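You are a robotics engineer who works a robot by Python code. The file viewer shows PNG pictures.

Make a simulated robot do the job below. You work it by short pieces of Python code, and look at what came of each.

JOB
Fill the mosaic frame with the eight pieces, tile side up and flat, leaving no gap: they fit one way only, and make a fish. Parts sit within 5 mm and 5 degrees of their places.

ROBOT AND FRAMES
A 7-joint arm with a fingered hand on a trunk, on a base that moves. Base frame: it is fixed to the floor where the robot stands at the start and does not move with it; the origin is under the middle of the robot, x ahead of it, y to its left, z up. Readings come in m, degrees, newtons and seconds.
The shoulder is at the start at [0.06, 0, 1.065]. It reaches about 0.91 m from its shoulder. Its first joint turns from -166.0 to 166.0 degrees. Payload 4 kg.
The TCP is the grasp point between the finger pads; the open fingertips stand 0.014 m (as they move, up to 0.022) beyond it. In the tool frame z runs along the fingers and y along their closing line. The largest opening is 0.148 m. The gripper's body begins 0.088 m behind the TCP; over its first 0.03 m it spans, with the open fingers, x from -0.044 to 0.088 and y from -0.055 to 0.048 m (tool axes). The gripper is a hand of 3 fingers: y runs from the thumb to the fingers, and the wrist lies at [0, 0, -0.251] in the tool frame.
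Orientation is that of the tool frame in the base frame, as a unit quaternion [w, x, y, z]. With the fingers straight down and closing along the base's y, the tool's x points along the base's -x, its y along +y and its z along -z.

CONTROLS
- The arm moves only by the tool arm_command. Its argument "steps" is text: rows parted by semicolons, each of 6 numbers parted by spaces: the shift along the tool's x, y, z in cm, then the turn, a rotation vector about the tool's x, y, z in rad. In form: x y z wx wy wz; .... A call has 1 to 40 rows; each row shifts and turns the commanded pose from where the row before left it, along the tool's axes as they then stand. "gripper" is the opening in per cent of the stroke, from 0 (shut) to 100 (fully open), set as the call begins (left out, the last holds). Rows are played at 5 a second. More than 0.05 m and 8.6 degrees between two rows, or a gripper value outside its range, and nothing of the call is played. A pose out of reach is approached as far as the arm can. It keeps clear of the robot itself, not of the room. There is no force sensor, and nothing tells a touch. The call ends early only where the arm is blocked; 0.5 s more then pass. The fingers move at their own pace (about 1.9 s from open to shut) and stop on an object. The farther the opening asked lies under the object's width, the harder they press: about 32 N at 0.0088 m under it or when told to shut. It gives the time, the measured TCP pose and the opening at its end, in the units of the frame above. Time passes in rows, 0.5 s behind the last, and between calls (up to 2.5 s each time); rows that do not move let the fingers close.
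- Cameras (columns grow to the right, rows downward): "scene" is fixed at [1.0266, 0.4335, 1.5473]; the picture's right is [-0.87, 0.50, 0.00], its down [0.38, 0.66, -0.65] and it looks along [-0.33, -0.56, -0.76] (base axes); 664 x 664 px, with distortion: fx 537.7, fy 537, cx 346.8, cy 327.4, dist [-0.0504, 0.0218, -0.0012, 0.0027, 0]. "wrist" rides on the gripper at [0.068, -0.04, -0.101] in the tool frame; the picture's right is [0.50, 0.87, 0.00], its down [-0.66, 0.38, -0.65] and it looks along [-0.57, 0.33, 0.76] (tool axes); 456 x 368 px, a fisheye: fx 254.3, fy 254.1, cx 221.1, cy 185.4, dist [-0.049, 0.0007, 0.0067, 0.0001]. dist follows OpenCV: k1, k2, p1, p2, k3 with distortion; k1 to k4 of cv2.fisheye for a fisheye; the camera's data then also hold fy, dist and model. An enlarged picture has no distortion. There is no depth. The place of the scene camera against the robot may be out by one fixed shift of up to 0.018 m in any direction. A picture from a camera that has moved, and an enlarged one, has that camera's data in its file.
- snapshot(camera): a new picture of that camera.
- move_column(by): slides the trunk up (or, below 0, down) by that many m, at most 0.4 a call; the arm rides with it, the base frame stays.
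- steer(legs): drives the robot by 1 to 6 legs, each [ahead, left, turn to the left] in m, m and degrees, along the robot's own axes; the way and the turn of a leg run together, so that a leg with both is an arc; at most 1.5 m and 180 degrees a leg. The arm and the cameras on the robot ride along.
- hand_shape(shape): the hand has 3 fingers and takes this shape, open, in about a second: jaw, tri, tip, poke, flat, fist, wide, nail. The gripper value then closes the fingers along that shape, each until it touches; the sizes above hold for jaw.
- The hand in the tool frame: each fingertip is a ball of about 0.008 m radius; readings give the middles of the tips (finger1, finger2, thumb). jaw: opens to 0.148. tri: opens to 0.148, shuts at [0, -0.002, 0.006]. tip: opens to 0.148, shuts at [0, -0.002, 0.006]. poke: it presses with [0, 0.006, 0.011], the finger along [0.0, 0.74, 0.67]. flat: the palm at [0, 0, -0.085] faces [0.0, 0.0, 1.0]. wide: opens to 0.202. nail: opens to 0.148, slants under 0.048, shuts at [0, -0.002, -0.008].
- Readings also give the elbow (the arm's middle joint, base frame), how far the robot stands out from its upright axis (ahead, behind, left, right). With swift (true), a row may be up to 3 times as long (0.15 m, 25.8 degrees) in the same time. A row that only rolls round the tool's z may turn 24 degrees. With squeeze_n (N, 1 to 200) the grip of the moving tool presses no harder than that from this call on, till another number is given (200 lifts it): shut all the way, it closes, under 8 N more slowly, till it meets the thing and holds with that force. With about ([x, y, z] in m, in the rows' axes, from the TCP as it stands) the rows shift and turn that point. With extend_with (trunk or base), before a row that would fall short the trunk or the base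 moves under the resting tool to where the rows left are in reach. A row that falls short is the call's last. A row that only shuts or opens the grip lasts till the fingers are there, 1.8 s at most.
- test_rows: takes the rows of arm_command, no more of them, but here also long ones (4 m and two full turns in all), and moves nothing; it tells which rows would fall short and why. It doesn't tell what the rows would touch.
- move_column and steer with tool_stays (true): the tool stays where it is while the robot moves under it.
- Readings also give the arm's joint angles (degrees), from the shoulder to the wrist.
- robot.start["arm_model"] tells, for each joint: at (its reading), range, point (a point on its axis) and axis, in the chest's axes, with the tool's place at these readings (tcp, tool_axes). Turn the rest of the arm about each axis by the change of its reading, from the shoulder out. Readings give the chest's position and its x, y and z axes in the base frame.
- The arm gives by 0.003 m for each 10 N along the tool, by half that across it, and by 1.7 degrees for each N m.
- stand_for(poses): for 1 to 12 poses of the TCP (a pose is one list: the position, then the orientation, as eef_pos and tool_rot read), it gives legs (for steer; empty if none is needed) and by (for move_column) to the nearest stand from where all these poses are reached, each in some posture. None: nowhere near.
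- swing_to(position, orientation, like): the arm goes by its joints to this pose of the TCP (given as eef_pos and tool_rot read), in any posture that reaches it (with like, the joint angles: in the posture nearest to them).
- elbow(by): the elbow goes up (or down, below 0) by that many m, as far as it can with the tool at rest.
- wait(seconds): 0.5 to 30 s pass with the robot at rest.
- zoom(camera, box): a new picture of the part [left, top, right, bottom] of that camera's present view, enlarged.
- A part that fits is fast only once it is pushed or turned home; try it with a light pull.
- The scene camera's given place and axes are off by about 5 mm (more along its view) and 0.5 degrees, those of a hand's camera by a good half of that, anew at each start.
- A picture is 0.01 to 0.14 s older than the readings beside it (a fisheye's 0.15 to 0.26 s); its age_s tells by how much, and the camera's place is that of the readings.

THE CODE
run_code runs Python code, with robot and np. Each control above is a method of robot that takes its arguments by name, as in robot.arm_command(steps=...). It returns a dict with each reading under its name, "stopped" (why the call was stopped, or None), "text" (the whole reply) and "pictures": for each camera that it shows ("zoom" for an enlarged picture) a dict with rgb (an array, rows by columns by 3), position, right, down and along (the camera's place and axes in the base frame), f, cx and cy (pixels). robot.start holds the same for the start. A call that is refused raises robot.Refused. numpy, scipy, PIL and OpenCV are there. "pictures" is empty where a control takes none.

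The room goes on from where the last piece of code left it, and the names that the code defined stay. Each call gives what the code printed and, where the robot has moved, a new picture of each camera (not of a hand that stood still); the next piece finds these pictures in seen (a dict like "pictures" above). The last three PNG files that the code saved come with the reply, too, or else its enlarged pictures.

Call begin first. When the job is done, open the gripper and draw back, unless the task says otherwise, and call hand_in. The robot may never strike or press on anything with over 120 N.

Request:
begin()

```text
The code runs in /workdir/runs/start0.
clock: 0.0
eef_pos: [0.2486, -0.2062, 1.0209]
tool_rot: [0.0, 0.0, 1.0, 0.001]
opening: 0.1479
shape: jaw
fingertips: [[0.071, 0.041, 0.0063], [-0.0709, 0.0414, 0.0065], [-0.0006, -0.0816, 0.0051]]
joint angles: [21.9, -10.0, -22.9, 129.4, -4.5, 60.0, -132.2]
elbow: [0.0325, -0.0041, 1.4042]
trunk travel left (down, up): [-0.5, 0.09]
robot x, y, heading: [-0.0006, 0.0002, -0.1]
stands out: [0.333, 0.285, 0.308, 0.297]
chest position: [0.0002, -0.0001, 1.064]
chest axes: [[1.0, 0.0, 0.0], [0.0, 1.0, 0.0], [0.0, 0.0, 1.0]]
at 0 s; pictures: scene, wrist
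```

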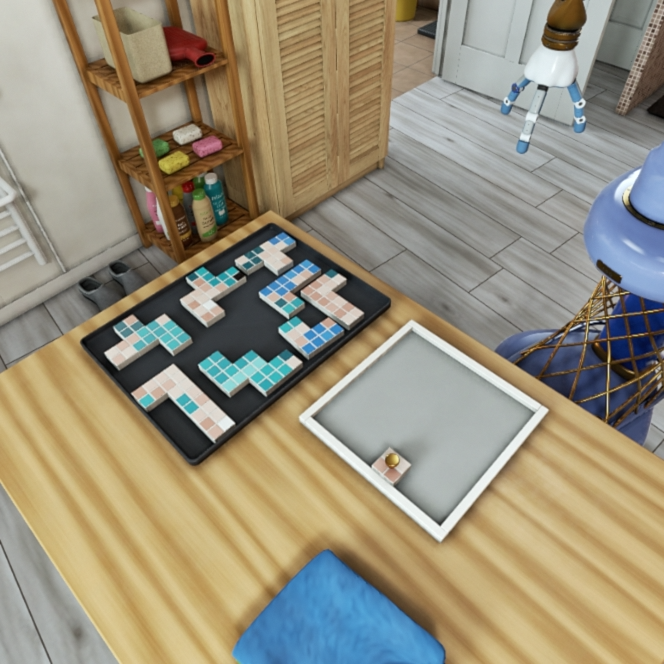

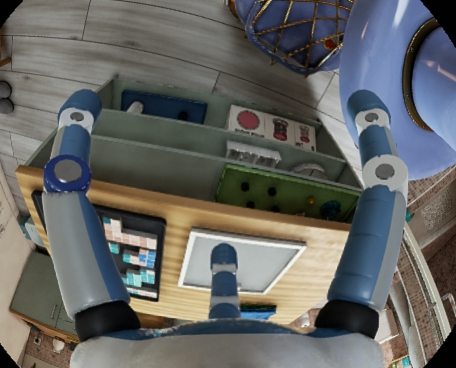

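```python
print(robot.start.keys())
for k,v in robot.start.items():
    if k!='pictures': print(k, v)
for k,v in robot.start['pictures'].items():
    print(k,{a:b for a,b in v.items() if a!='rgb'})
r=robot.zoom(camera='scene',box=[70,210,400,480])
z1=r['pictures']['zoom']; print({a:b for a,b in z1.items() if a!='rgb'}, z1['rgb'].shape)
r=robot.zoom(camera='scene',box=[290,300,560,570])
z2=r['pictures']['zoom']
```

```text
dict_keys(['stopped', 'text', 'clock', 'eef_pos', 'tool_rot', 'opening', 'shape', 'fingertips', 'joint angles', 'elbow', 'trunk travel left (down, up)', 'robot x, y, heading', 'stands out', 'chest position', 'chest axes', 'pictures', 'arm_model'])
stopped None
text clock: 0.0
eef_pos: [0.2486, -0.2062, 1.0209]
tool_rot: [0.0, 0.0, 1.0, 0.001]
opening: 0.1479
shape: jaw
fingertips: [[0.071, 0.041, 0.0063], [-0.0709, 0.0414, 0.0065], [-0.0006, -0.0816, 0.0051]]
joint angles: [21.9, -10.0, -22.9, 129.4, -4.5, 60.0, -132.2]
elbow: [0.0325, -0.0041, 1.4042]
trunk travel left (down, up): [-0.5, 0.09]
robot x, y, heading: [-0.0006, 0.0002, -0.1]
stands out: [0.333, 0.285, 0.308, 0.297]
chest position: [0.0002, -0.0001, 1.064]
chest axes: [[1.0, 0.0, 0.0], [0.0, 1.0, 0.0], [0.0, 0.0, 1.0]]
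clock 0.0
eef_pos [0.2486, -0.2062, 1.0209]
tool_rot [0.0, 0.0, 1.0, 0.001]
opening 0.1479
shape jaw
fingertips [[0.071, 0.041, 0.0063], [-0.0709, 0.0414, 0.0065], [-0.0006, -0.0816, 0.0051]]
joint angles [21.9, -10.0, -22.9, 129.4, -4.5, 60.0, -132.2]
elbow [0.0325, -0.0041, 1.4042]
trunk travel left (down, up) [-0.5, 0.09]
robot x, y, heading [-0.0006, 0.0002, -0.1]
stands out [0.333, 0.285, 0.308, 0.297]
chest position [0.0002, -0.0001, 1.064]
chest axes [[1.0, 0.0, 0.0], [0.0, 1.0, 0.0], [0.0, 0.0, 1.0]]
arm_model {'at': [21.87, -10.03, -22.93, 129.38, -4.49, 59.96, -132.22], 'range': [[-164.0, 164.0], [-84.0, 118.0], [-147.0, 147.0], [2.0, 147.0], [-164.0, 164.0], [-115.0, 115.0], [-172.0, 172.0]], 'point': [[0.06, 0.0, -0.1617], [0.06, 0.0, 0.0002], [0.0437, 0.0065, 0.0996], [0.031, -0.0037, 0.3375], [0.1089, -0.0783, 0.3172], [0.2499, -0.2062, 0.2071], [0.2499, -0.2062, 0.1371]], 'axis': [[0.0, 0.0, -1.0], [0.3725, 0.928, 0.0], [-0.1617, 0.0649, 0.9847], [0.6991, 0.7118, 0.0679], [0.641, -0.5818, -0.5007], [0.6721, 0.7405, 0.0], [0.0, 0.0001, -1.0]], 'slides': [False, False, False, False, False, False, False], 'tcp': [0.2499, -0.2062, -0.0436], 'tool_axes': [[-1.0, 0.0001, 0.0], [0.0001, 1.0, 0.0001], [0.0, 0.0001, -1.0]]}
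scene {'position': array([1.0266, 0.4335, 1.5473]), 'right': array([-0.8654,  0.5011,  0.    ]), 'down': array([ 0.3813,  0.6585, -0.6488]), 'along': array([-0.3251, -0.5614, -0.761 ]), 'f': 537.7, 'cx': 346.8, 'cy': 327.4, 'fy': 537.0, 'dist': array([-0.0504,  0.0218, -0.0012,  0.0027,  0.    ]), 'model': 'radial', 'age_s': 0.048}
wrist {'position': array([ 0.1813, -0.2448,  1.1233]), 'right': array([-0.5013,  0.8653,  0.0017]), 'down': array([0.6552, 0.3783, 0.6538]), 'along': array([ 0.5651,  0.3289, -0.7566]), 'f': 254.3, 'cx': 221.1, 'cy': 185.4, 'fy': 254.1, 'dist': array([-0.049 ,  0.0007,  0.0067,  0.0001]), 'model': 'fisheye', 'age_s': 0.182}
{'position': array([1.0266, 0.4335, 1.5473]), 'right': array([-0.8654,  0.5011,  0.    ]), 'down': array([ 0.3813,  0.6585, -0.6488]), 'along': array([-0.3251, -0.5614, -0.761 ]), 'f': 1062.6, 'cx': 558.6, 'cy': 295.7, 'age_s': 0.048} (664, 664, 3)
at 0 s; pictures: 002_zoom.png, 003_zoom.png
```

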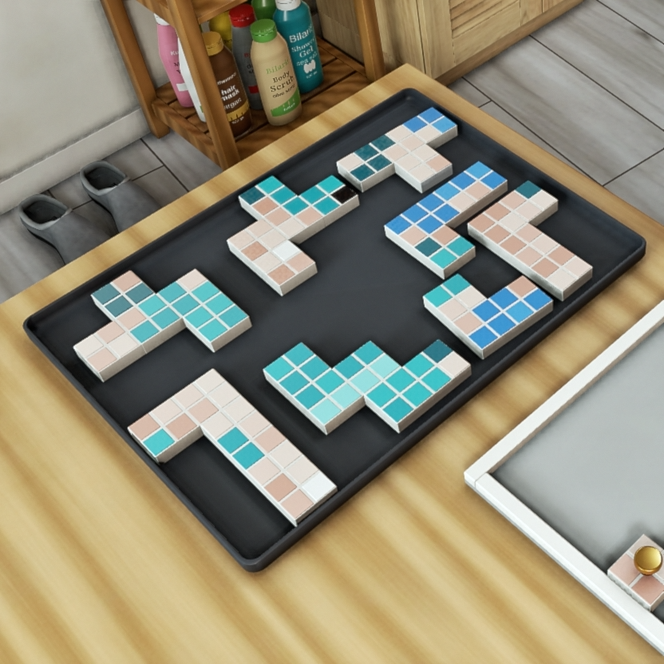

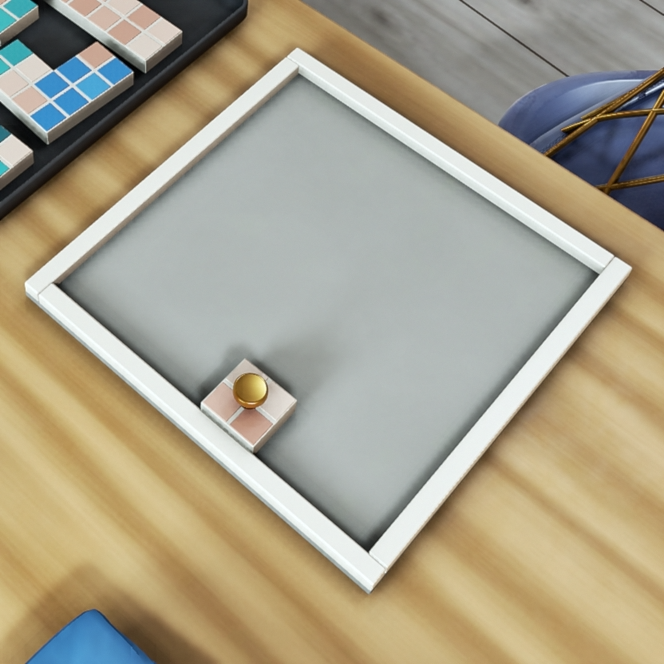

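```python
import cv2, pickle
from PIL import Image
Z={}
def zoom(cam,box):
    return robot.zoom(camera=cam,box=box)['pictures']['zoom']
Z['a']=zoom('scene',[95,300,245,450])
Z['b']=zoom('scene',[170,220,310,360])
Z['c']=zoom('scene',[235,250,375,390])
```

```text
at 0 s; pictures: 004_zoom.png, 005_zoom.png, 006_zoom.png
```

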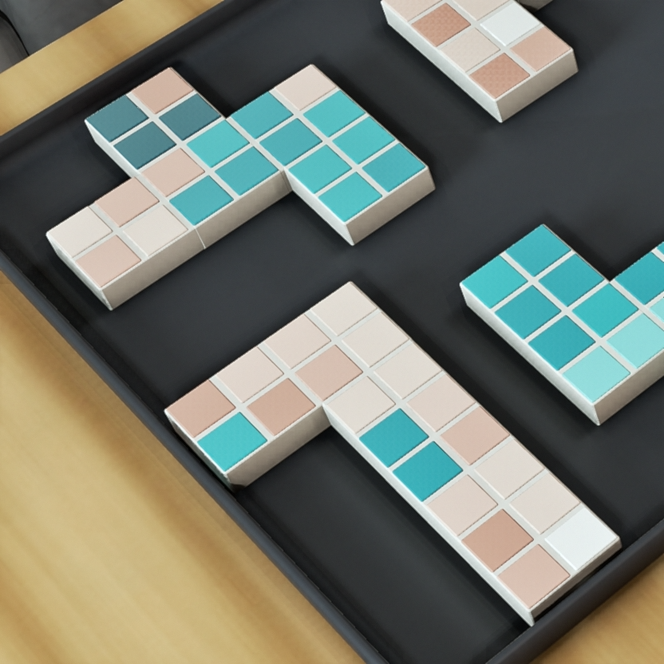

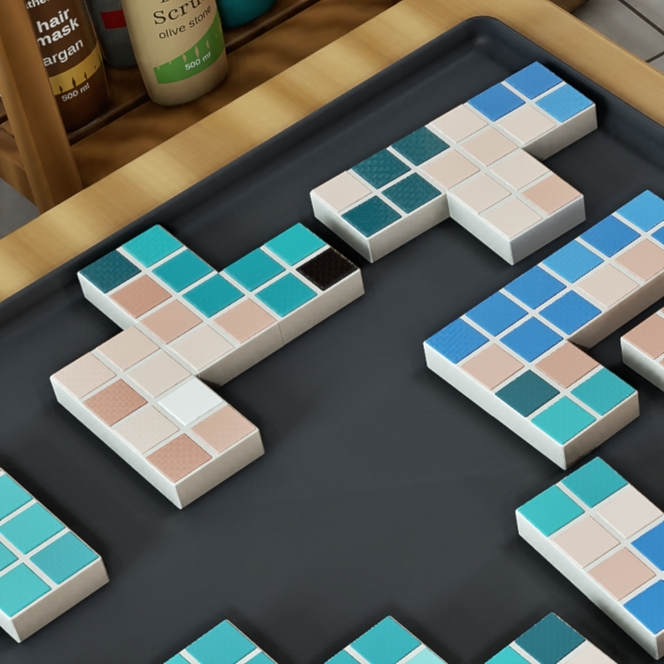

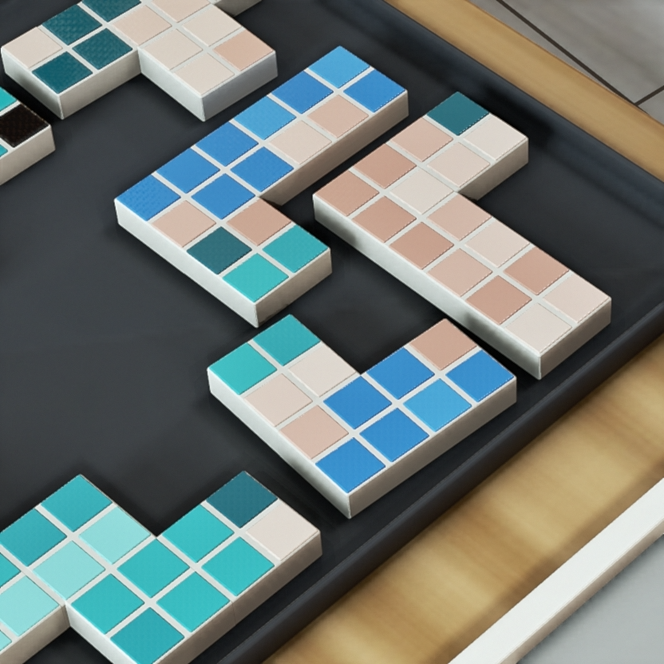

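```python
from scipy.spatial.transform import Rotation as Rot
def cam_R(p): 
    R=np.stack([p['right'],p['down'],p['along']],1).astype(float)
    u,s,vt=np.linalg.svd(R); return u@vt
def K_of(p): return np.array([[p['f'],0,p['cx']],[0,p.get('fy',p['f']),p['cy']],[0,0,1.]])
def rays(p,uv):
    uv=np.asarray(uv,float).reshape(-1,1,2); K=K_of(p)
    m=p.get('model')
    if m=='fisheye': n=cv2.fisheye.undistortPoints(uv,K,np.array(p['dist'],float).reshape(4,1))
    elif m=='radial': n=cv2.undistortPoints(uv,K,np.array(p['dist'],float))
    else: n=cv2.undistortPoints(uv,K,None)
    n=n.reshape(-1,2); d=np.c_[n,np.ones(len(n))]@cam_R(p).T
    return d/np.linalg.norm(d,axis=1,keepdims=True)
def onplane(p,uv,z):
    d=rays(p,uv); o=np.array(p['position'],float)
    return o+d*((z-o[2])/d[:,2])[:,None]
def proj(p,X):
    X=np.asarray(X,float).reshape(-1,3); c=(X-p['position'])@cam_R(p); K=K_of(p); m=p.get('model')
    if m=='fisheye':
        r=np.hypot(c[:,0],c[:,1]); th=np.arctan2(r,c[:,2]); k=p['dist']
        td=th*(1+k[0]*th**2+k[1]*th**4+k[2]*th**6+k[3]*th**8); s=td/np.maximum(r,1e-12)
        return np.c_[K[0,0]*c[:,0]*s+K[0,2],K[1,1]*c[:,1]*s+K[1,2]]
    x=c[:,0]/c[:,2]; y=c[:,1]/c[:,2]
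    if m=='radial':
        k1,k2,p1,p2,k3=p['dist']; r2=x*x+y*y; rad=1+k1*r2+k2*r2**2+k3*r2**3
        x,y=x*rad+2*p1*x*y+p2*(r2+2*x*x), y*rad+p1*(r2+2*y*y)+2*p2*x*y
    return np.c_[K[0,0]*x+K[0,2],K[1,1]*y+K[1,2]]
def tri(obs):
    A=np.zeros((3,3));b=np.zeros(3);L=[]
    for p,uv in obs:
        d=rays(p,uv)[0];o=np.array(p['position']);M=np.eye(3)-np.outer(d,d);A+=M;b+=M@o;L.append((M,o))
    X=np.linalg.solve(A,b); return X,[np.linalg.norm(M@(X-o)) for M,o in L]
def ortho(p,xr,yr,z,res=0.001):
    # picture up = +x, left = +y
    xs=np.arange(xr[1],xr[0],-res); ys=np.arange(yr[1],yr[0],-res)
    XX,YY=np.meshgrid(xs,ys,indexing='ij')
    uv=proj(p,np.c_[XX.ravel(),YY.ravel(),np.full(XX.size,z)]).reshape(*XX.shape,2).astype(np.float32)
    return cv2.remap(np.ascontiguousarray(p['rgb']),uv[...,0],uv[...,1],cv2.INTER_CUBIC)
def save(im,n): Image.fromarray(im).save(n)
w0=zoom('wrist',[90,170,330,368])
print({a:b for a,b in w0.items() if a!='rgb'})
```

```text
{'position': array([ 0.1813, -0.2448,  1.1233]), 'right': array([-0.5013,  0.8653,  0.0017]), 'down': array([0.6552, 0.3783, 0.6538]), 'along': array([ 0.5651,  0.3289, -0.7566]), 'f': 334.3, 'cx': 254.8, 'cy': 61.5, 'age_s': 0.182}
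at 0 s; pictures: 007_zoom.png
```

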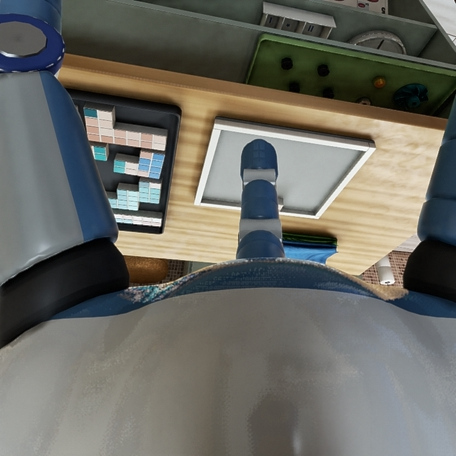

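```python
for a,b in [((217,120),(297,48)),((374,142),(632,268)),((194,203),(25,283)),((318,216),(371,582))]:
    print(tri([(w0,a),(z2,b)]))
```

```text
(array([ 0.58047837, -0.08668435,  0.77718121]), [np.float64(0.0029301799925337433), np.float64(0.00293017999253365)])
(array([0.49787695, 0.18713741, 0.77255535]), [np.float64(0.005064105993153479), np.float64(0.005064105993153408)])
(array([ 0.86142532, -0.00544831,  0.77490218]), [np.float64(0.002315024005560905), np.float64(0.00231502400556105)])
(array([0.77811165, 0.27143738, 0.77248764]), [np.float64(0.0008579047134317081), np.float64(0.000857904713431771)])
at 0 s; pictures: none, as the robot has not moved
```

```python
s0=robot.start['pictures']['scene']
save(ortho(s0,(0.35,1.15),(-0.65,0.55),0.775,0.001),'o1.png')
save(ortho(z1,(0.45,1.05),(-0.55,-0.0),0.775,0.0006),'o2.png')
```

```text
at 0 s; pictures: o1.png, o2.png
```

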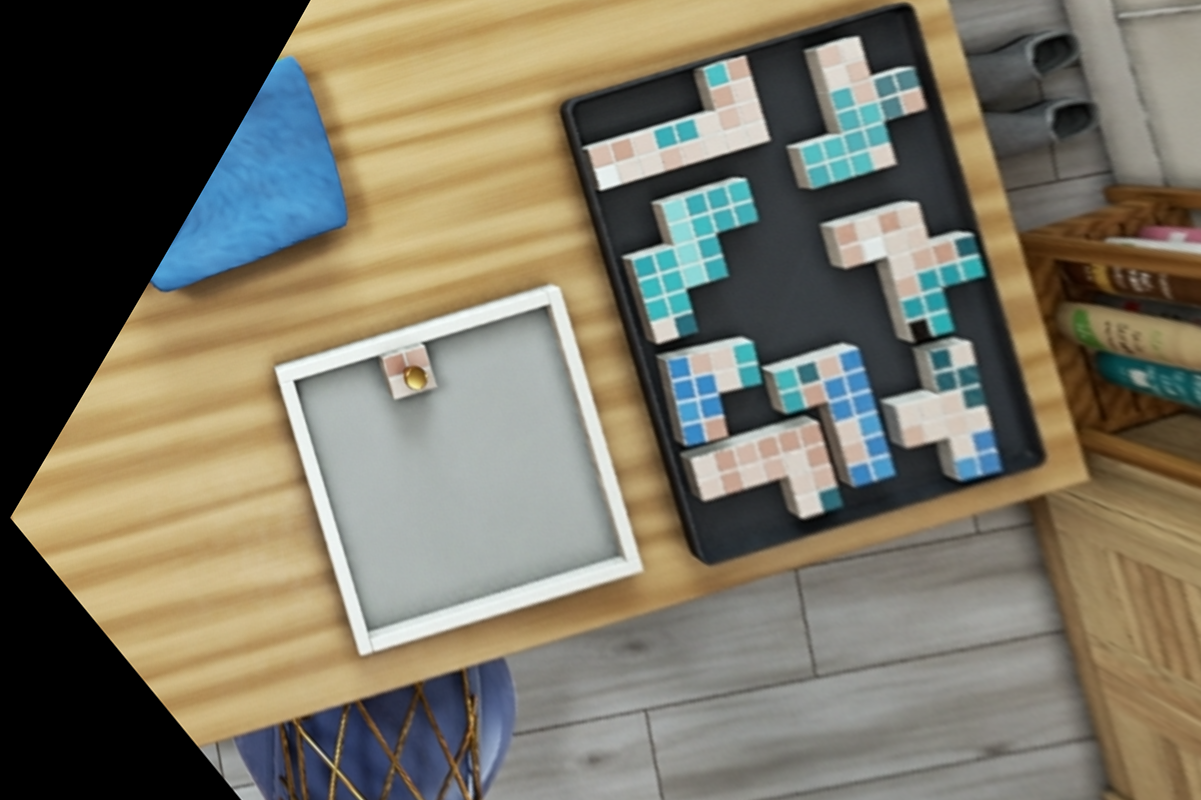

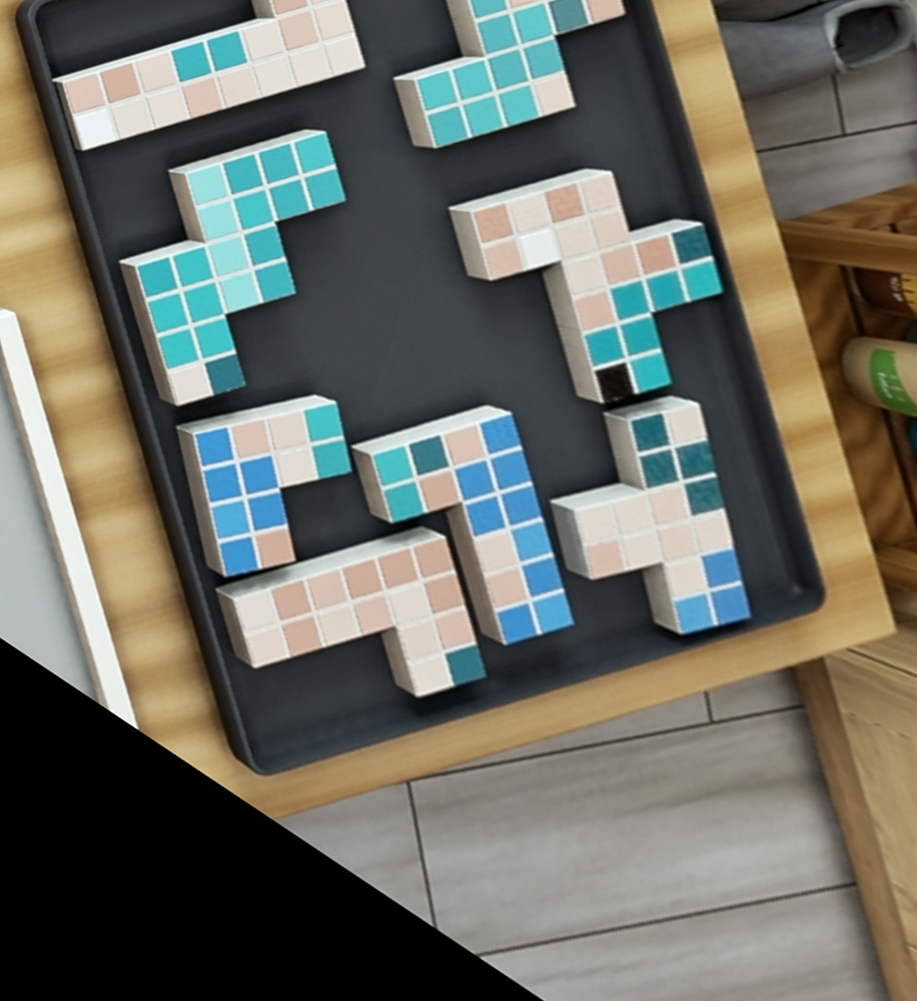

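```python
TM={'B':["......Tp","......pp","pppTTppp","Wppppppp"],
'A':["..pp..","..pp..","..Tpdd","..TTdp","TTTT..","TTTp.."],
'H':["..lTTT","..lTTT","TTlT..","TTlT..","TT....","pd...."],
'C':["pppp..","pWpp..","..pppd","..pTTT","..TT..","..KT.."],
'G':["BppT","BBpT","BB..","Bp.."],
'E':["TdpB","TpBB","..BB","..pB","..pB","..BB"],
'F':["pppppp","pppppp","....pp","....pd"],
'D':["..dp","..dd","pppd","pppp","..pB","..BB"]}
TA={k:np.array([list(r) for r in v]) for k,v in TM.items()}
pl={}
for k,a in TA.items():
    pl[k]=[]
    for q in range(4):
        m=np.rot90(a,q)[::2,::2]!='.'
        for r in range(7-m.shape[0]):
            for c in range(7-m.shape[1]):
                s=frozenset((r+i,c+j) for i,j in zip(*np.nonzero(m)))
                if (0,2) not in s: pl[k].append((q,r,c,s))
sols=[]
def rec(used,left,cur):
    if not left: sols.append(dict(cur)); return
    cell=next((r,c) for r in range(6) for c in range(6) if (r,c) not in used)
    for k in left:
        for q,r,c,s in pl[k]:
            if cell in s and not s&used:
                cur[k]=(q,r,c); rec(used|s,[x for x in left if x!=k],cur); del cur[k]
rec(frozenset({(0,2)}),list(TA),{})
print(len(sols))
COL={'p':(230,200,190),'T':(40,180,180),'l':(130,220,220),'d':(30,100,110),'B':(50,130,210),'K':(0,0,0),'W':(255,255,255),'.':(128,128,128)}
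ims=[]
for s in sols:
    g=np.full((12,12),'.'); n=np.full((6,6),'o')
    for k,(q,r,c) in s.items():
        a=np.rot90(TA[k],q)
        for i,j in zip(*np.nonzero(a!='.')): g[2*r+i,2*c+j]=a[i,j]; n[r+i//2,c+j//2]=k
    print(s); print('\n'.join(' '.join(x) for x in n))
    im=np.array([[COL[x] for x in r] for r in g],np.uint8); ims.append(np.pad(np.kron(im,np.ones((25,25,1),np.uint8)),((5,5),(5,5),(0,0))))
save(np.hstack(ims[:6]),'sol.png')
```

```text
1
{'C': (0, 0, 0), 'F': (0, 0, 3), 'B': (3, 1, 0), 'H': (2, 1, 1), 'A': (0, 1, 3), 'D': (0, 3, 4), 'E': (3, 4, 0), 'G': (1, 4, 3)}
C C o F F F
B C C H A F
B C H H A A
B H H A A D
B B E G D D
E E E G G D
at 0 s; pictures: sol.png
```

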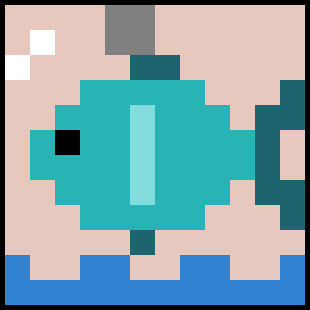

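```python
import time
SOL=sols[0]
FT={}
for sh in ['jaw','tip','nail']:
    r=robot.hand_shape(shape=sh)
    for g in [100,70,55,45,38,30,20,10]:
        r=robot.arm_command(steps='0 0 0 0 0 0',gripper=g)
        FT[sh,g]=(r['opening'],r['fingertips'])
        print(sh,g,r['opening'],r['fingertips'],r['clock'])
print(r['text'])
```

```text
jaw 100 0.1479 [[0.071, 0.041, 0.0063], [-0.0709, 0.0414, 0.0065], [-0.0006, -0.0816, 0.0051]] 1.2
jaw 70 0.1014 [[0.0517, 0.0302, 0.0063], [-0.0518, 0.0307, 0.0065], [-0.0007, -0.0602, 0.0059]] 3.0
jaw 55 0.0806 [[0.0415, 0.0241, 0.0061], [-0.0413, 0.0241, 0.0067], [-0.0002, -0.0487, 0.0064]] 4.5
jaw 45 0.0647 [[0.035, 0.0192, 0.0058], [-0.0351, 0.0198, 0.0057], [0.0, -0.0407, 0.0058]] 5.6
jaw 38 0.0541 [[0.0287, 0.0157, 0.0048], [-0.0277, 0.0159, 0.0051], [-0.0001, -0.0339, 0.0051]] 6.3
jaw 30 0.043 [[0.0233, 0.0139, 0.0043], [-0.0241, 0.014, 0.0054], [-0.0004, -0.0285, 0.0048]] 7.4
jaw 20 0.0296 [[0.0186, 0.0095, 0.0053], [-0.0181, 0.0101, 0.0049], [0.0002, -0.0213, 0.006]] 8.7
jaw 10 0.0122 [[0.0111, 0.0061, 0.0047], [-0.0105, 0.0061, 0.005], [0.001, -0.0124, 0.005]] 10.1
tip 100 0.1471 [[0.0711, 0.0404, 0.0056], [-0.0711, 0.0406, 0.0058], [-0.0003, -0.0832, 0.0053]] 11.3
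tip 70 0.1011 [[0.0516, 0.0289, 0.0058], [-0.052, 0.0293, 0.0063], [0.0002, -0.0601, 0.0062]] 13.1
tip 55 0.0804 [[0.0411, 0.024, 0.0065], [-0.0414, 0.024, 0.0062], [0.0001, -0.0492, 0.006]] 14.6
tip 45 0.0658 [[0.0354, 0.0199, 0.0058], [-0.0345, 0.0206, 0.0063], [-0.0001, -0.0415, 0.0069]] 15.9
tip 38 0.0496 [[0.0236, 0.0141, 0.0041], [-0.0237, 0.0141, 0.004], [-0.0001, -0.0295, 0.0037]] 16.6
tip 30 0.0407 [[0.0181, 0.0112, 0.004], [-0.0179, 0.0111, 0.0037], [0.0006, -0.0235, 0.0038]] 17.4
tip 20 0.0305 [[0.0174, 0.0101, 0.0051], [-0.0164, 0.0096, 0.0041], [-0.0005, -0.0215, 0.0044]] 18.5
tip 10 0.0126 [[0.0119, 0.0066, 0.0048], [-0.0121, 0.0066, 0.0051], [0.0007, -0.0142, 0.0059]] 19.8
nail 100 0.1471 [[0.0712, 0.0406, 0.0062], [-0.0705, 0.0412, 0.0054], [-0.0001, -0.0822, 0.0045]] 21.0
nail 70 0.1005 [[0.0513, 0.0299, 0.0057], [-0.0504, 0.0292, 0.0059], [-0.0007, -0.059, 0.0057]] 22.8
nail 55 0.0801 [[0.0431, 0.0235, 0.0065], [-0.0418, 0.0243, 0.0058], [0.0, -0.0482, 0.0062]] 24.3
nail 45 0.0667 [[0.0227, 0.013, 0.0011], [-0.0227, 0.0131, 0.0], [-0.0005, -0.0307, 0.0018]] 25.4
nail 38 0.0548 [[0.0307, 0.0181, -0.0023], [-0.0304, 0.0182, -0.0026], [0.0009, -0.0358, -0.0035]] 26.6
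nail 30 0.0422 [[0.0246, 0.0137, -0.0075], [-0.0249, 0.0147, -0.0075], [0.0, -0.0302, -0.0079]] 27.9
nail 20 0.0271 [[0.0183, 0.0111, -0.0087], [-0.018, 0.0115, -0.0089], [0.0003, -0.0225, -0.0077]] 29.2
nail 10 0.0127 [[0.0092, 0.0047, -0.0121], [-0.0091, 0.005, -0.011], [-0.0003, -0.0126, -0.0096]] 30.3
clock: 30.3
eef_pos: [0.2486, -0.2062, 1.0209]
tool_rot: [0.0, 0.0, 1.0, 0.001]
opening: 0.0127
shape: nail
fingertips: [[0.0092, 0.0047, -0.0121], [-0.0091, 0.005, -0.011], [-0.0003, -0.0126, -0.0096]]
joint angles: [21.9, -10.0, -22.9, 129.4, -4.5, 60.0, -132.2]
elbow: [0.0325, -0.0041, 1.4042]
joints allow a turn about the tool's z of: [310.0, -40.0]
trunk travel left (down, up): [-0.5, 0.09]
robot x, y, heading: [-0.0006, 0.0002, -0.1]
stands out: [0.312, 0.285, 0.308, 0.273]
chest position: [0.0002, -0.0001, 1.064]
chest axes: [[1.0, 0.0, 0.0], [0.0, 1.0, 0.0], [0.0, 0.0, 1.0]]
at 30 s; pictures: scene, wrist
```

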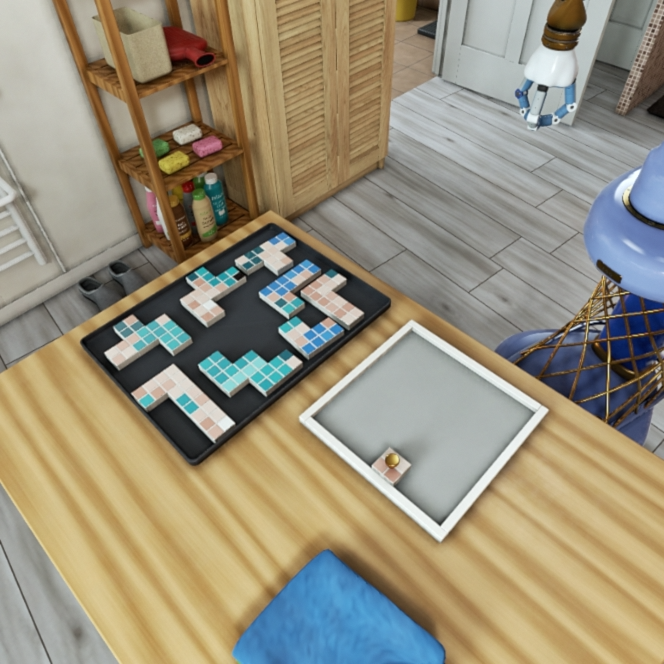

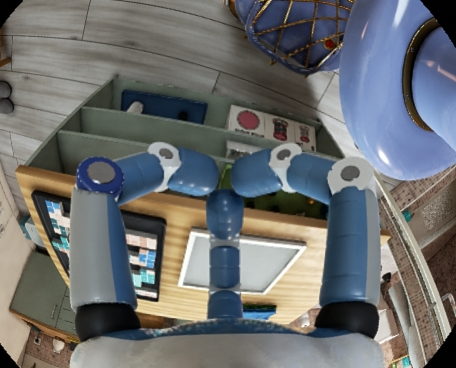

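```python
r=robot.hand_shape(shape='jaw')
w=robot.snapshot(camera='wrist')['pictures']['wrist']
save(ortho(w,(-0.3,0.9),(-0.9,0.6),0.0,0.0015),'o1.png')
save(ortho(w,(0.2,1.2),(-0.8,0.6),0.755,0.0015),'o2.png')
zz=zoom('wrist',[180,0,400,180])
```

```text
at 31 s; pictures: scene, wrist, o1.png, o2.png
```

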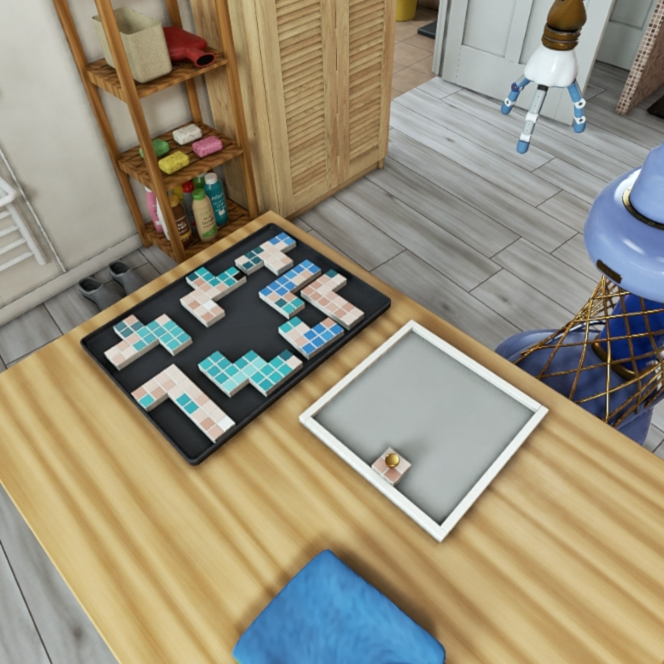

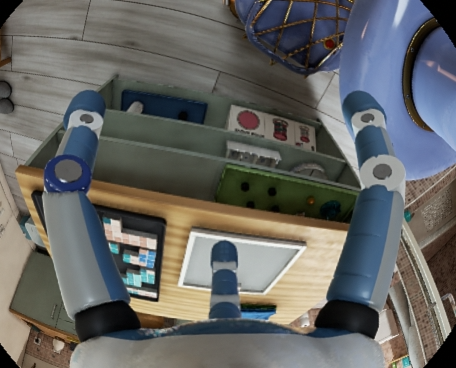

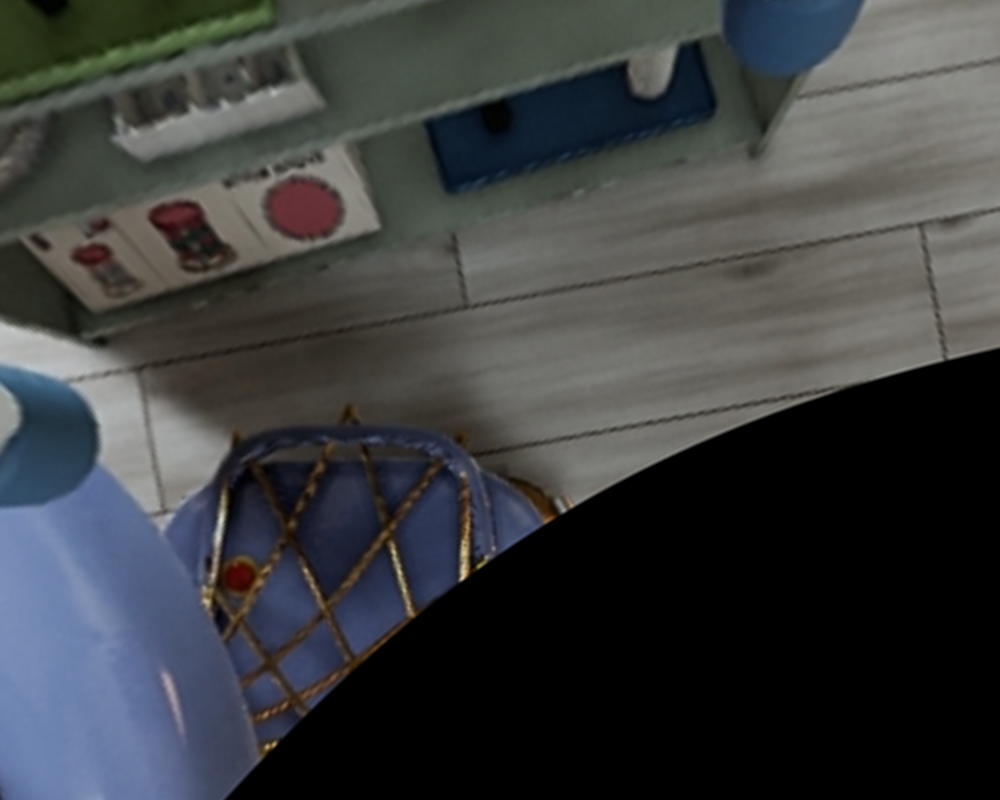

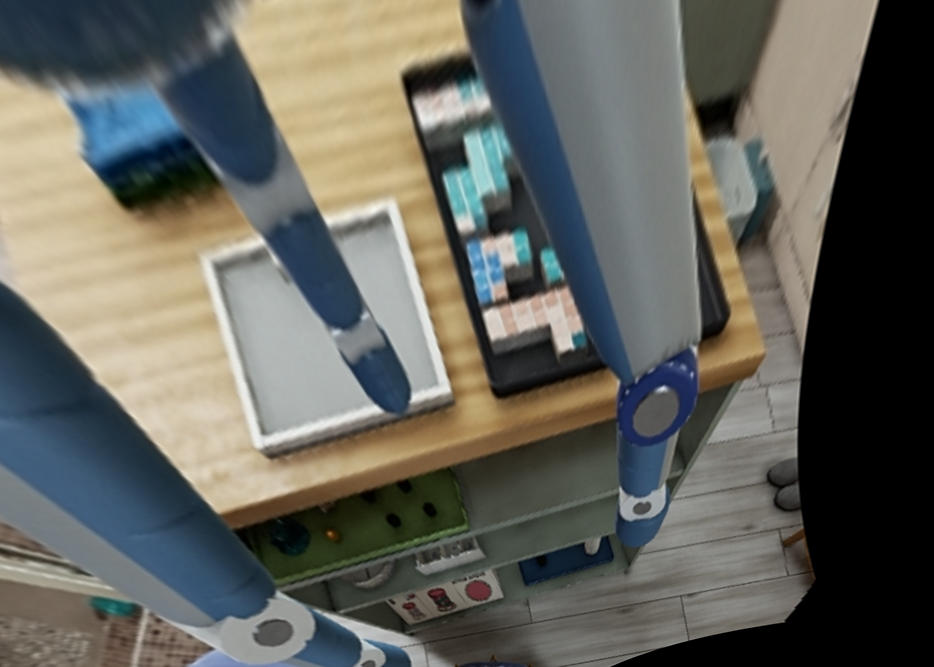

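```python
r=robot.steer(legs=[[0,0,16.5],[0.14,-0.33,0]])
print(r['text'])
```

```text
clock: 34.6
eef_pos: [0.5295, -0.4027, 1.022]
tool_rot: [0.0, -0.149, 0.989, -0.001]
opening: 0.1469
shape: jaw
fingertips: [[0.0705, 0.0414, 0.0053], [-0.0715, 0.0419, 0.0056], [0.0001, -0.0815, 0.0057]]
joint angles: [21.9, -10.0, -22.9, 129.4, -4.5, 60.0, -132.2]
elbow: [0.2599, -0.2746, 1.4027]
trunk travel left (down, up): [-0.5, 0.09]
robot x, y, heading: [0.2263, -0.2802, 17.2]
stands out: [0.332, 0.354, 0.308, 0.325]
chest position: [0.2299, -0.2796, 1.0644]
chest axes: [[0.955, 0.2966, 0.0003], [-0.2966, 0.955, -0.0002], [-0.0003, 0.0002, 1.0]]
at 35 s; pictures: scene, wrist
```

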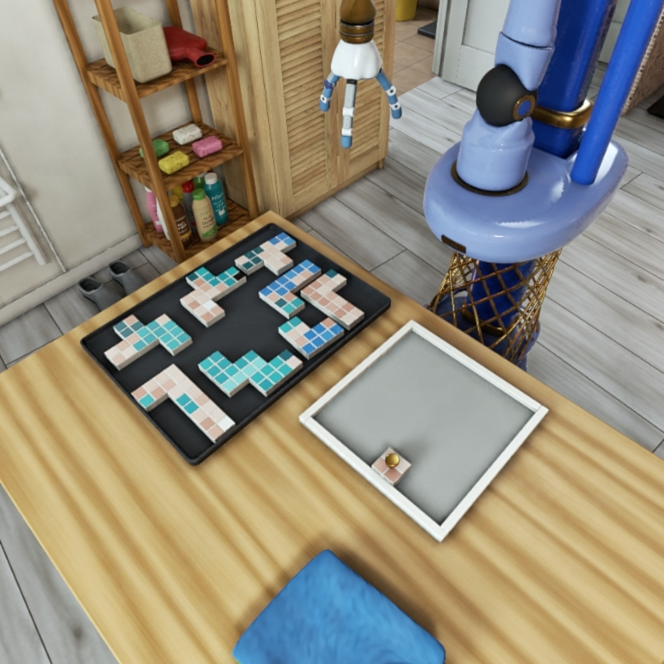

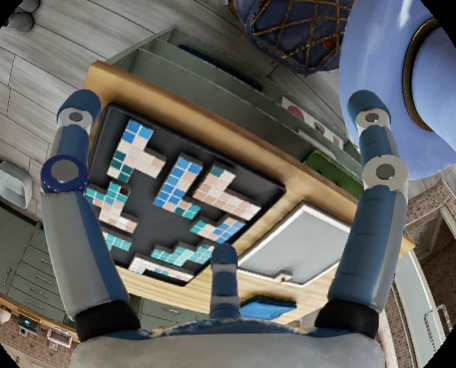

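```python
ST={'r':r}
def q2R(q): return Rot.from_quat([q[1],q[2],q[3],q[0]]).as_matrix()
def R2q(R): q=Rot.from_matrix(R).as_quat(); return [float(q[3]),float(q[0]),float(q[1]),float(q[2])]
def Rz(d): return Rot.from_euler('z',d,degrees=True).as_matrix()
def Rdown(psi): return Rz(psi)@np.diag([-1.,1,-1])
def pose(): r=ST['r']; return np.array(r['eef_pos'],float),q2R(r['tool_rot'])
def yaw_of(R): return np.degrees(np.arctan2(-R[1,0],-R[0,0]))
def mkrows(p0,R0,p1,R1,step=0.04,astep=8.0,turn=None,n=None):
    # turn: explicit yaw change (deg, world z) to allow the long way round
    if turn is None:
        rv=Rot.from_matrix(R1@R0.T).as_rotvec(); Rf=lambda t: Rot.from_rotvec(rv*t).as_matrix()@R0; ang=np.degrees(np.linalg.norm(rv))
    else:
        rv=Rot.from_matrix(R0.T@Rz(-turn)@R1).as_rotvec(); Rf=lambda t: Rz(turn*t)@R0@Rot.from_rotvec(rv*t).as_matrix(); ang=abs(turn)+np.degrees(np.linalg.norm(rv))
    if n is None: n=max(1,int(np.ceil(np.linalg.norm(p1-p0)/step)),int(np.ceil(ang/astep)))
    rows=[];p=p0;R=R0
    for i in range(1,n+1):
        pn=p0+(p1-p0)*i/n; Rn=Rf(i/n)
        rows.append(np.r_[R.T@(pn-p)*100,Rot.from_matrix(R.T@Rn).as_rotvec()]); p=pn;R=Rn
    return rows
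def fmt(rows): return '; '.join(' '.join('%.5f'%v for v in r) for r in rows)
def play(rows,**kw):
    for i in range(0,len(rows),40):
        r=robot.arm_command(steps=fmt(rows[i:i+40]),**kw); ST['r']=r
        if r['stopped']: print('STOPPED:',r['stopped']); return r
    return r
def goto(p1,R1=None,step=0.04,astep=8.0,turn=None,settle=1,**kw):
    p0,R0=pose(); p1=np.array(p1,float)
    if R1 is None: R1=R0
    if np.isscalar(R1): R1=Rdown(R1)
    r=play(mkrows(p0,R0,p1,R1,step,astep,turn)+[np.zeros(6)]*settle,**kw)
    p,R=pose(); e=(p-p1)*1000; ea=np.degrees(Rot.from_matrix(R@R1.T).as_rotvec())
    print('at',p.round(4),'yaw %.1f'%yaw_of(R),'err mm',e.round(1),'deg',ea.round(2),'open',r['opening'])
    return r
def test(p1,R1,turn=None):
    p0,R0=pose()
    if np.isscalar(R1): R1=Rdown(R1)
    return robot.test_rows(steps=fmt(mkrows(p0,R0,np.array(p1,float),R1,0.1,20,turn)))['text']
TH=16.5
def uv2xy(u,v): return (Rz(TH)@[u,v,0])[:2]
def xy2uv(p): return (Rz(-TH)@[p[0],p[1],0])[:2]
print(test([0.75,-0.27,0.89],17))
r=goto([0.75,-0.27,0.89],17.0)
print(r['text'])
```

```text
every row is in reach
fingertips at the last pose, as now bent (base frame): [[0.67, -0.251, 0.884], [0.805, -0.209, 0.884], [0.774, -0.348, 0.883]]
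at [ 0.751  -0.2651  0.8876] yaw 17.2 err mm [ 1.   4.9 -2.4] deg [-0.13  0.1   0.25] open 0.1469
clock: 36.9
eef_pos: [0.751, -0.2651, 0.8876]
tool_rot: [-0.001, -0.15, 0.989, -0.001]
opening: 0.1469
shape: jaw
fingertips: [[0.0705, 0.0414, 0.0053], [-0.0715, 0.0419, 0.0056], [0.0001, -0.0815, 0.0057]]
joint angles: [9.8, 31.2, -10.3, 102.6, 7.3, 46.8, -113.6]
elbow: [0.4928, -0.2427, 1.3338]
joints allow a turn about the tool's z of: [330.0, -110.0]
trunk travel left (down, up): [-0.5, 0.09]
robot x, y, heading: [0.226, -0.2799, 17.2]
stands out: [0.584, 0.354, 0.308, 0.325]
chest position: [0.2302, -0.2794, 1.0644]
chest axes: [[0.955, 0.2966, -0.0002], [-0.2966, 0.955, 0.0], [0.0002, 0.0001, 1.0]]
at 37 s; pictures: scene, wrist
```

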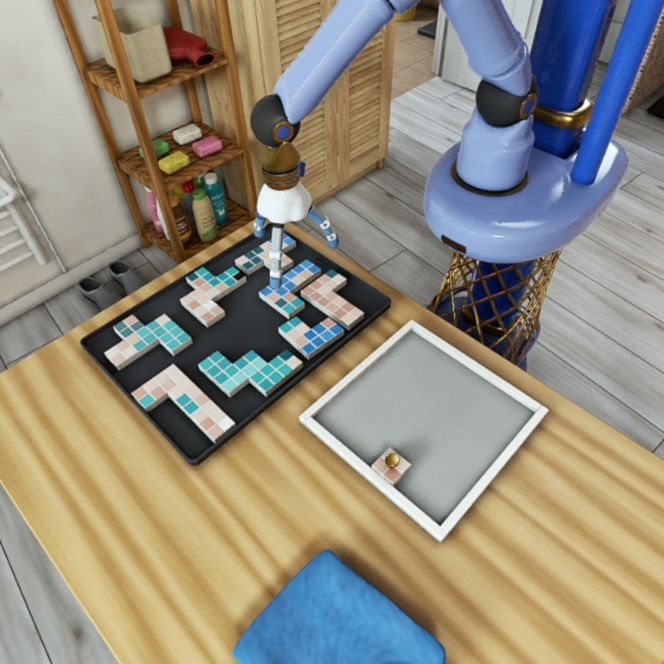

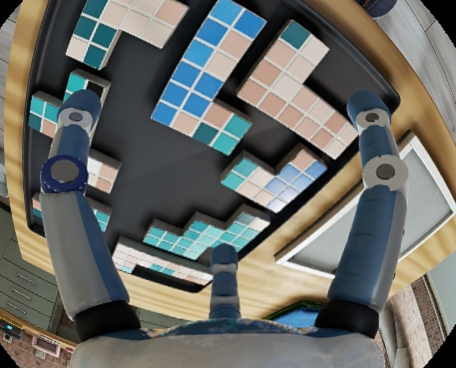

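```python
r=robot.wait(seconds=1); ST['r']=r; print(r['eef_pos'],r['tool_rot'])
r=goto([0.75,-0.27,0.89],17.0)
r=robot.wait(seconds=1); ST['r']=r; print(r['eef_pos'],r['tool_rot'])
VIEWS=[]
def grab(boxes=(),tag=''):
    r=robot.snapshot(camera='wrist'); w=r['pictures']['wrist']
    v={'w':w,'z':[zoom('wrist',b) for b in boxes],'pose':pose(),'tag':tag,'r':{k:x for k,x in ST['r'].items() if k!='pictures'}}
    VIEWS.append(v); return v
v=grab([[130,0,330,200]])
print({a:b for a,b in v['w'].items() if a!='rgb'}); print({a:b for a,b in v['z'][0].items() if a!='rgb'})
p,R=pose(); print(R.T@(v['w']['position']-p), R.T@cam_R(v['w']))
```

```text
[0.7508, -0.2651, 0.8876] [0.0, -0.149, 0.989, 0.0]
at [ 0.7486 -0.2728  0.8899] yaw 17.1 err mm [-1.4 -2.8 -0.1] deg [0.   0.   0.14] open 0.1469
[0.7487, -0.2727, 0.8899] [0.0, -0.149, 0.989, 0.0]
{'position': array([ 0.6954, -0.3295,  0.9907]), 'right': array([-0.734 ,  0.6792,  0.0009]), 'down': array([0.5149, 0.5555, 0.6528]), 'along': array([ 0.4429,  0.4796, -0.7575]), 'f': 254.3, 'cx': 221.1, 'cy': 185.4, 'fy': 254.1, 'dist': array([-0.049 ,  0.0007,  0.0067,  0.0001]), 'model': 'fisheye', 'age_s': 0.186}
{'position': array([ 0.6954, -0.3295,  0.9907]), 'right': array([-0.734 ,  0.6792,  0.0009]), 'down': array([0.5149, 0.5555, 0.6528]), 'along': array([ 0.4429,  0.4796, -0.7575]), 'f': 415.0, 'cx': 203.8, 'cy': 429.5, 'age_s': 0.186}
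[ 0.06766896 -0.03857515 -0.1008    ] [[ 0.50126639 -0.65575407 -0.56455169]
 [ 0.86529254  0.37919543  0.32784087]
 [-0.00090757 -0.65283798  0.75749703]]
at 39 s; pictures: scene, wrist, 049_zoom.png
```

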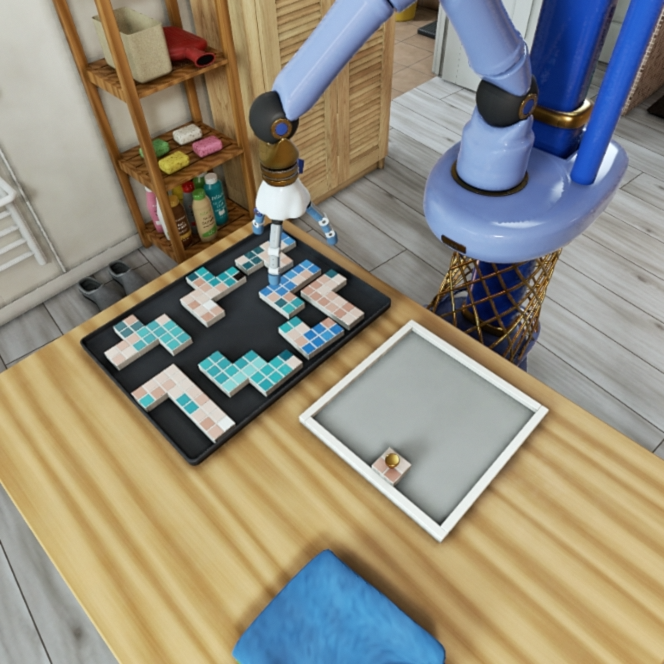

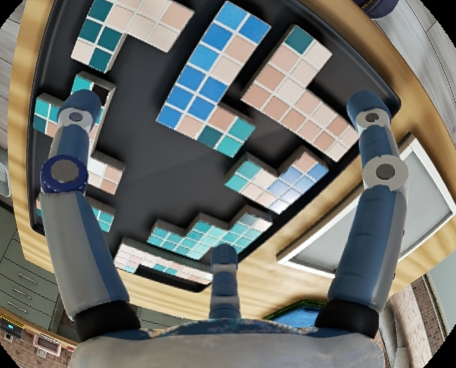

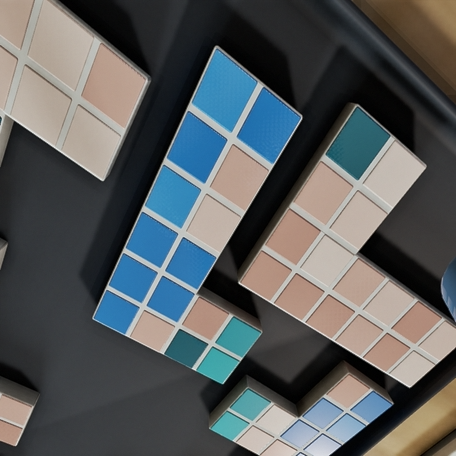

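```python
def rel(d,n=1,settle=1,dyaw=0,**kw):
    p0,R0=pose(); 
    r=play(mkrows(p0,R0,p0+np.array(d,float),Rz(dyaw)@R0,n=n)+[np.zeros(6)]*settle,**kw)
    p,R=pose(); print('asked',np.round(np.array(d)*1000,1),'got',((p-p0)*1000).round(1),'at',p,'yaw %.2f'%yaw_of(R),r['joint angles'])
    return r
for d in [(0,0,0),(0,0.001,0),(0,0.001,0),(0,0.001,0),(0,0.001,0),(0,-0.001,0),(0,-0.001,0),(0,-0.001,0),(0.001,0,0),(0.001,0,0),(-0.001,0,0),(-0.001,0,0)]:
    rel(d)
rel((0,0.02,0),n=8); rel((0,-0.02,0),n=8); rel((0,0.02,0),n=1); rel((0,-0.02,0),n=1);rel((0,0,-0.02),n=5);rel((0,0,0.02),n=5);
```

```text
asked [0 0 0] got [0. 0. 0.] at [ 0.7487 -0.2727  0.8899] yaw 17.14 [10.5, 30.9, -10.3, 102.7, 7.2, 47.0, -114.4]
asked [0. 1. 0.] got [1.7 0.8 1. ] at [ 0.7504 -0.2719  0.8909] yaw 17.36 [10.5, 30.8, -10.3, 102.9, 7.2, 46.9, -114.3]
asked [0. 1. 0.] got [0. 0. 0.] at [ 0.7504 -0.2719  0.8909] yaw 17.14 [10.5, 30.8, -10.3, 102.9, 7.2, 46.9, -114.3]
asked [0. 1. 0.] got [-1.1  1.1  1. ] at [ 0.7493 -0.2708  0.8919] yaw 17.36 [10.3, 30.7, -10.3, 103.0, 7.2, 47.0, -114.1]
asked [0. 1. 0.] got [-0.7  2.2 -1.4] at [ 0.7486 -0.2686  0.8905] yaw 17.36 [10.1, 30.7, -10.3, 103.0, 7.2, 46.9, -113.9]
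asked [ 0. -1.  0.] got [-1.2 -0.3  0. ] at [ 0.7474 -0.2689  0.8905] yaw 17.25 [10.2, 30.7, -10.3, 103.2, 7.2, 46.8, -114.0]
asked [ 0. -1.  0.] got [ 0.6 -2.6 -0.5] at [ 0.748  -0.2715  0.89  ] yaw 17.25 [10.4, 30.8, -10.3, 103.0, 7.2, 46.8, -114.2]
asked [ 0. -1.  0.] got [ 0.1 -0.7 -0.6] at [ 0.7481 -0.2722  0.8894] yaw 17.25 [10.6, 30.7, -10.3, 103.2, 7.2, 46.7, -114.4]
asked [1. 0. 0.] got [ 0.4 -0.7  1.6] at [ 0.7485 -0.2729  0.891 ] yaw 17.25 [10.7, 30.8, -10.3, 103.0, 7.2, 46.9, -114.4]
asked [1. 0. 0.] got [ 0.5  0.  -0.9] at [ 0.749  -0.2729  0.8901] yaw 17.25 [10.7, 30.9, -10.3, 102.7, 7.2, 47.1, -114.4]
asked [-1.  0.  0.] got [ 1.  -0.3 -0.2] at [ 0.75   -0.2732  0.8899] yaw 17.25 [10.7, 30.8, -10.3, 102.9, 7.2, 46.9, -114.4]
asked [-1.  0.  0.] got [-2.7 -1.1  2.8] at [ 0.7473 -0.2743  0.8927] yaw 17.25 [10.7, 30.5, -10.3, 103.2, 7.1, 46.9, -114.4]
asked [ 0. 20.  0.] got [-0.2 20.  -0.9] at [ 0.7471 -0.2543  0.8918] yaw 17.25 [8.7, 30.5, -9.9, 103.1, 6.9, 46.9, -111.9]
asked [  0. -20.   0.] got [  2.9 -18.    0.2] at [ 0.75   -0.2723  0.892 ] yaw 16.80 [10.9, 30.7, -10.0, 102.8, 7.0, 47.1, -113.8]
asked [ 0. 20.  0.] got [-0.7 18.3 -0.4] at [ 0.7493 -0.254   0.8916] yaw 16.68 [8.8, 30.8, -9.7, 102.8, 6.7, 47.0, -111.2]
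asked [  0. -20.   0.] got [  0.5 -20.3   1. ] at [ 0.7498 -0.2743  0.8926] yaw 16.80 [11.2, 30.7, -9.7, 102.6, 6.8, 47.2, -113.7]
asked [  0.   0. -20.] got [ -0.4   1.6 -22.9] at [ 0.7494 -0.2727  0.8697] yaw 16.80 [10.3, 32.9, -10.7, 103.6, 8.4, 44.2, -114.9]
asked [ 0.  0. 20.] got [-2.   0.5 22.6] at [ 0.7474 -0.2722  0.8923] yaw 16.80 [10.1, 30.6, -10.9, 103.2, 7.6, 47.0, -114.3]
at 54 s; pictures: scene, wrist
```

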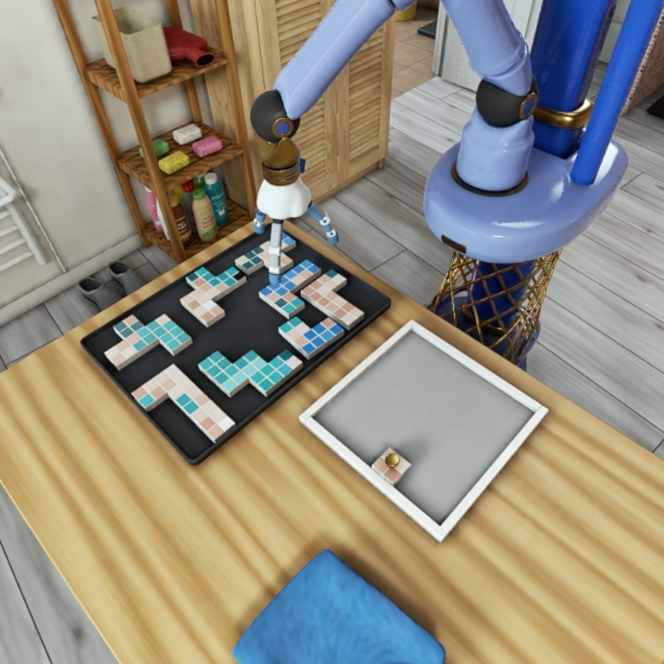

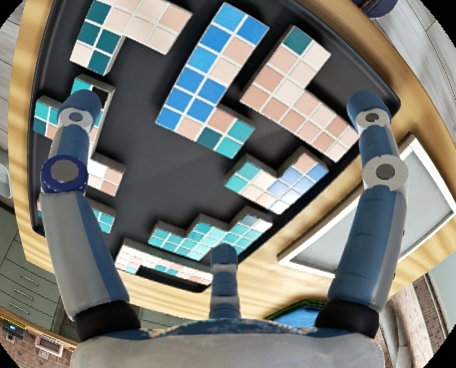

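```python
VIEWS=[]
BX=[[110,0,350,240]]
def uvz(u,v,z): return np.r_[uv2xy(u,v),z]
grab(BX,'tray')
for (u,v,z,psi) in [(0.63,-0.55,0.89,50),(0.72,-0.58,0.88,-20),(0.76,-0.55,0.90,-70),(0.76,-0.42,0.88,-130),(0.70,-0.40,0.90,-190)]:
    print(test(uvz(u,v,z),psi).split('\n')[0])
    goto(uvz(u,v,z),psi,settle=2); grab(BX,'tray')
save(np.hstack([v['z'][0]['rgb'] for v in VIEWS[:3]]),'a.png')
save(np.hstack([v['z'][0]['rgb'] for v in VIEWS[3:]]),'b.png')
```

```text
every row is in reach
at [ 0.7616 -0.3493  0.8886] yaw 50.1 err mm [ 1.3 -0.9 -1.4] deg [0.11 0.3  0.05] open 0.1469
every row is in reach
at [ 0.8552 -0.3502  0.8813] yaw -20.0 err mm [0.1 1.4 1.3] deg [-0.27 -0.19 -0.04] open 0.1469
every row is in reach
at [ 0.8839 -0.3129  0.9009] yaw -69.9 err mm [-1.  -1.4  0.9] deg [0.04 0.25 0.11] open 0.1469
every row is in reach
at [ 0.851  -0.1857  0.8799] yaw -130.1 err mm [ 3.   1.2 -0.1] deg [ 0.05 -0.1  -0.1 ] open 0.1469
every row is in reach
at [ 0.7833 -0.1847  0.8991] yaw 169.8 err mm [-1.5  0.  -0.9] deg [ 0.32 -0.26 -0.21] open 0.1469
at 64 s; pictures: scene, wrist, a.png, b.png
```

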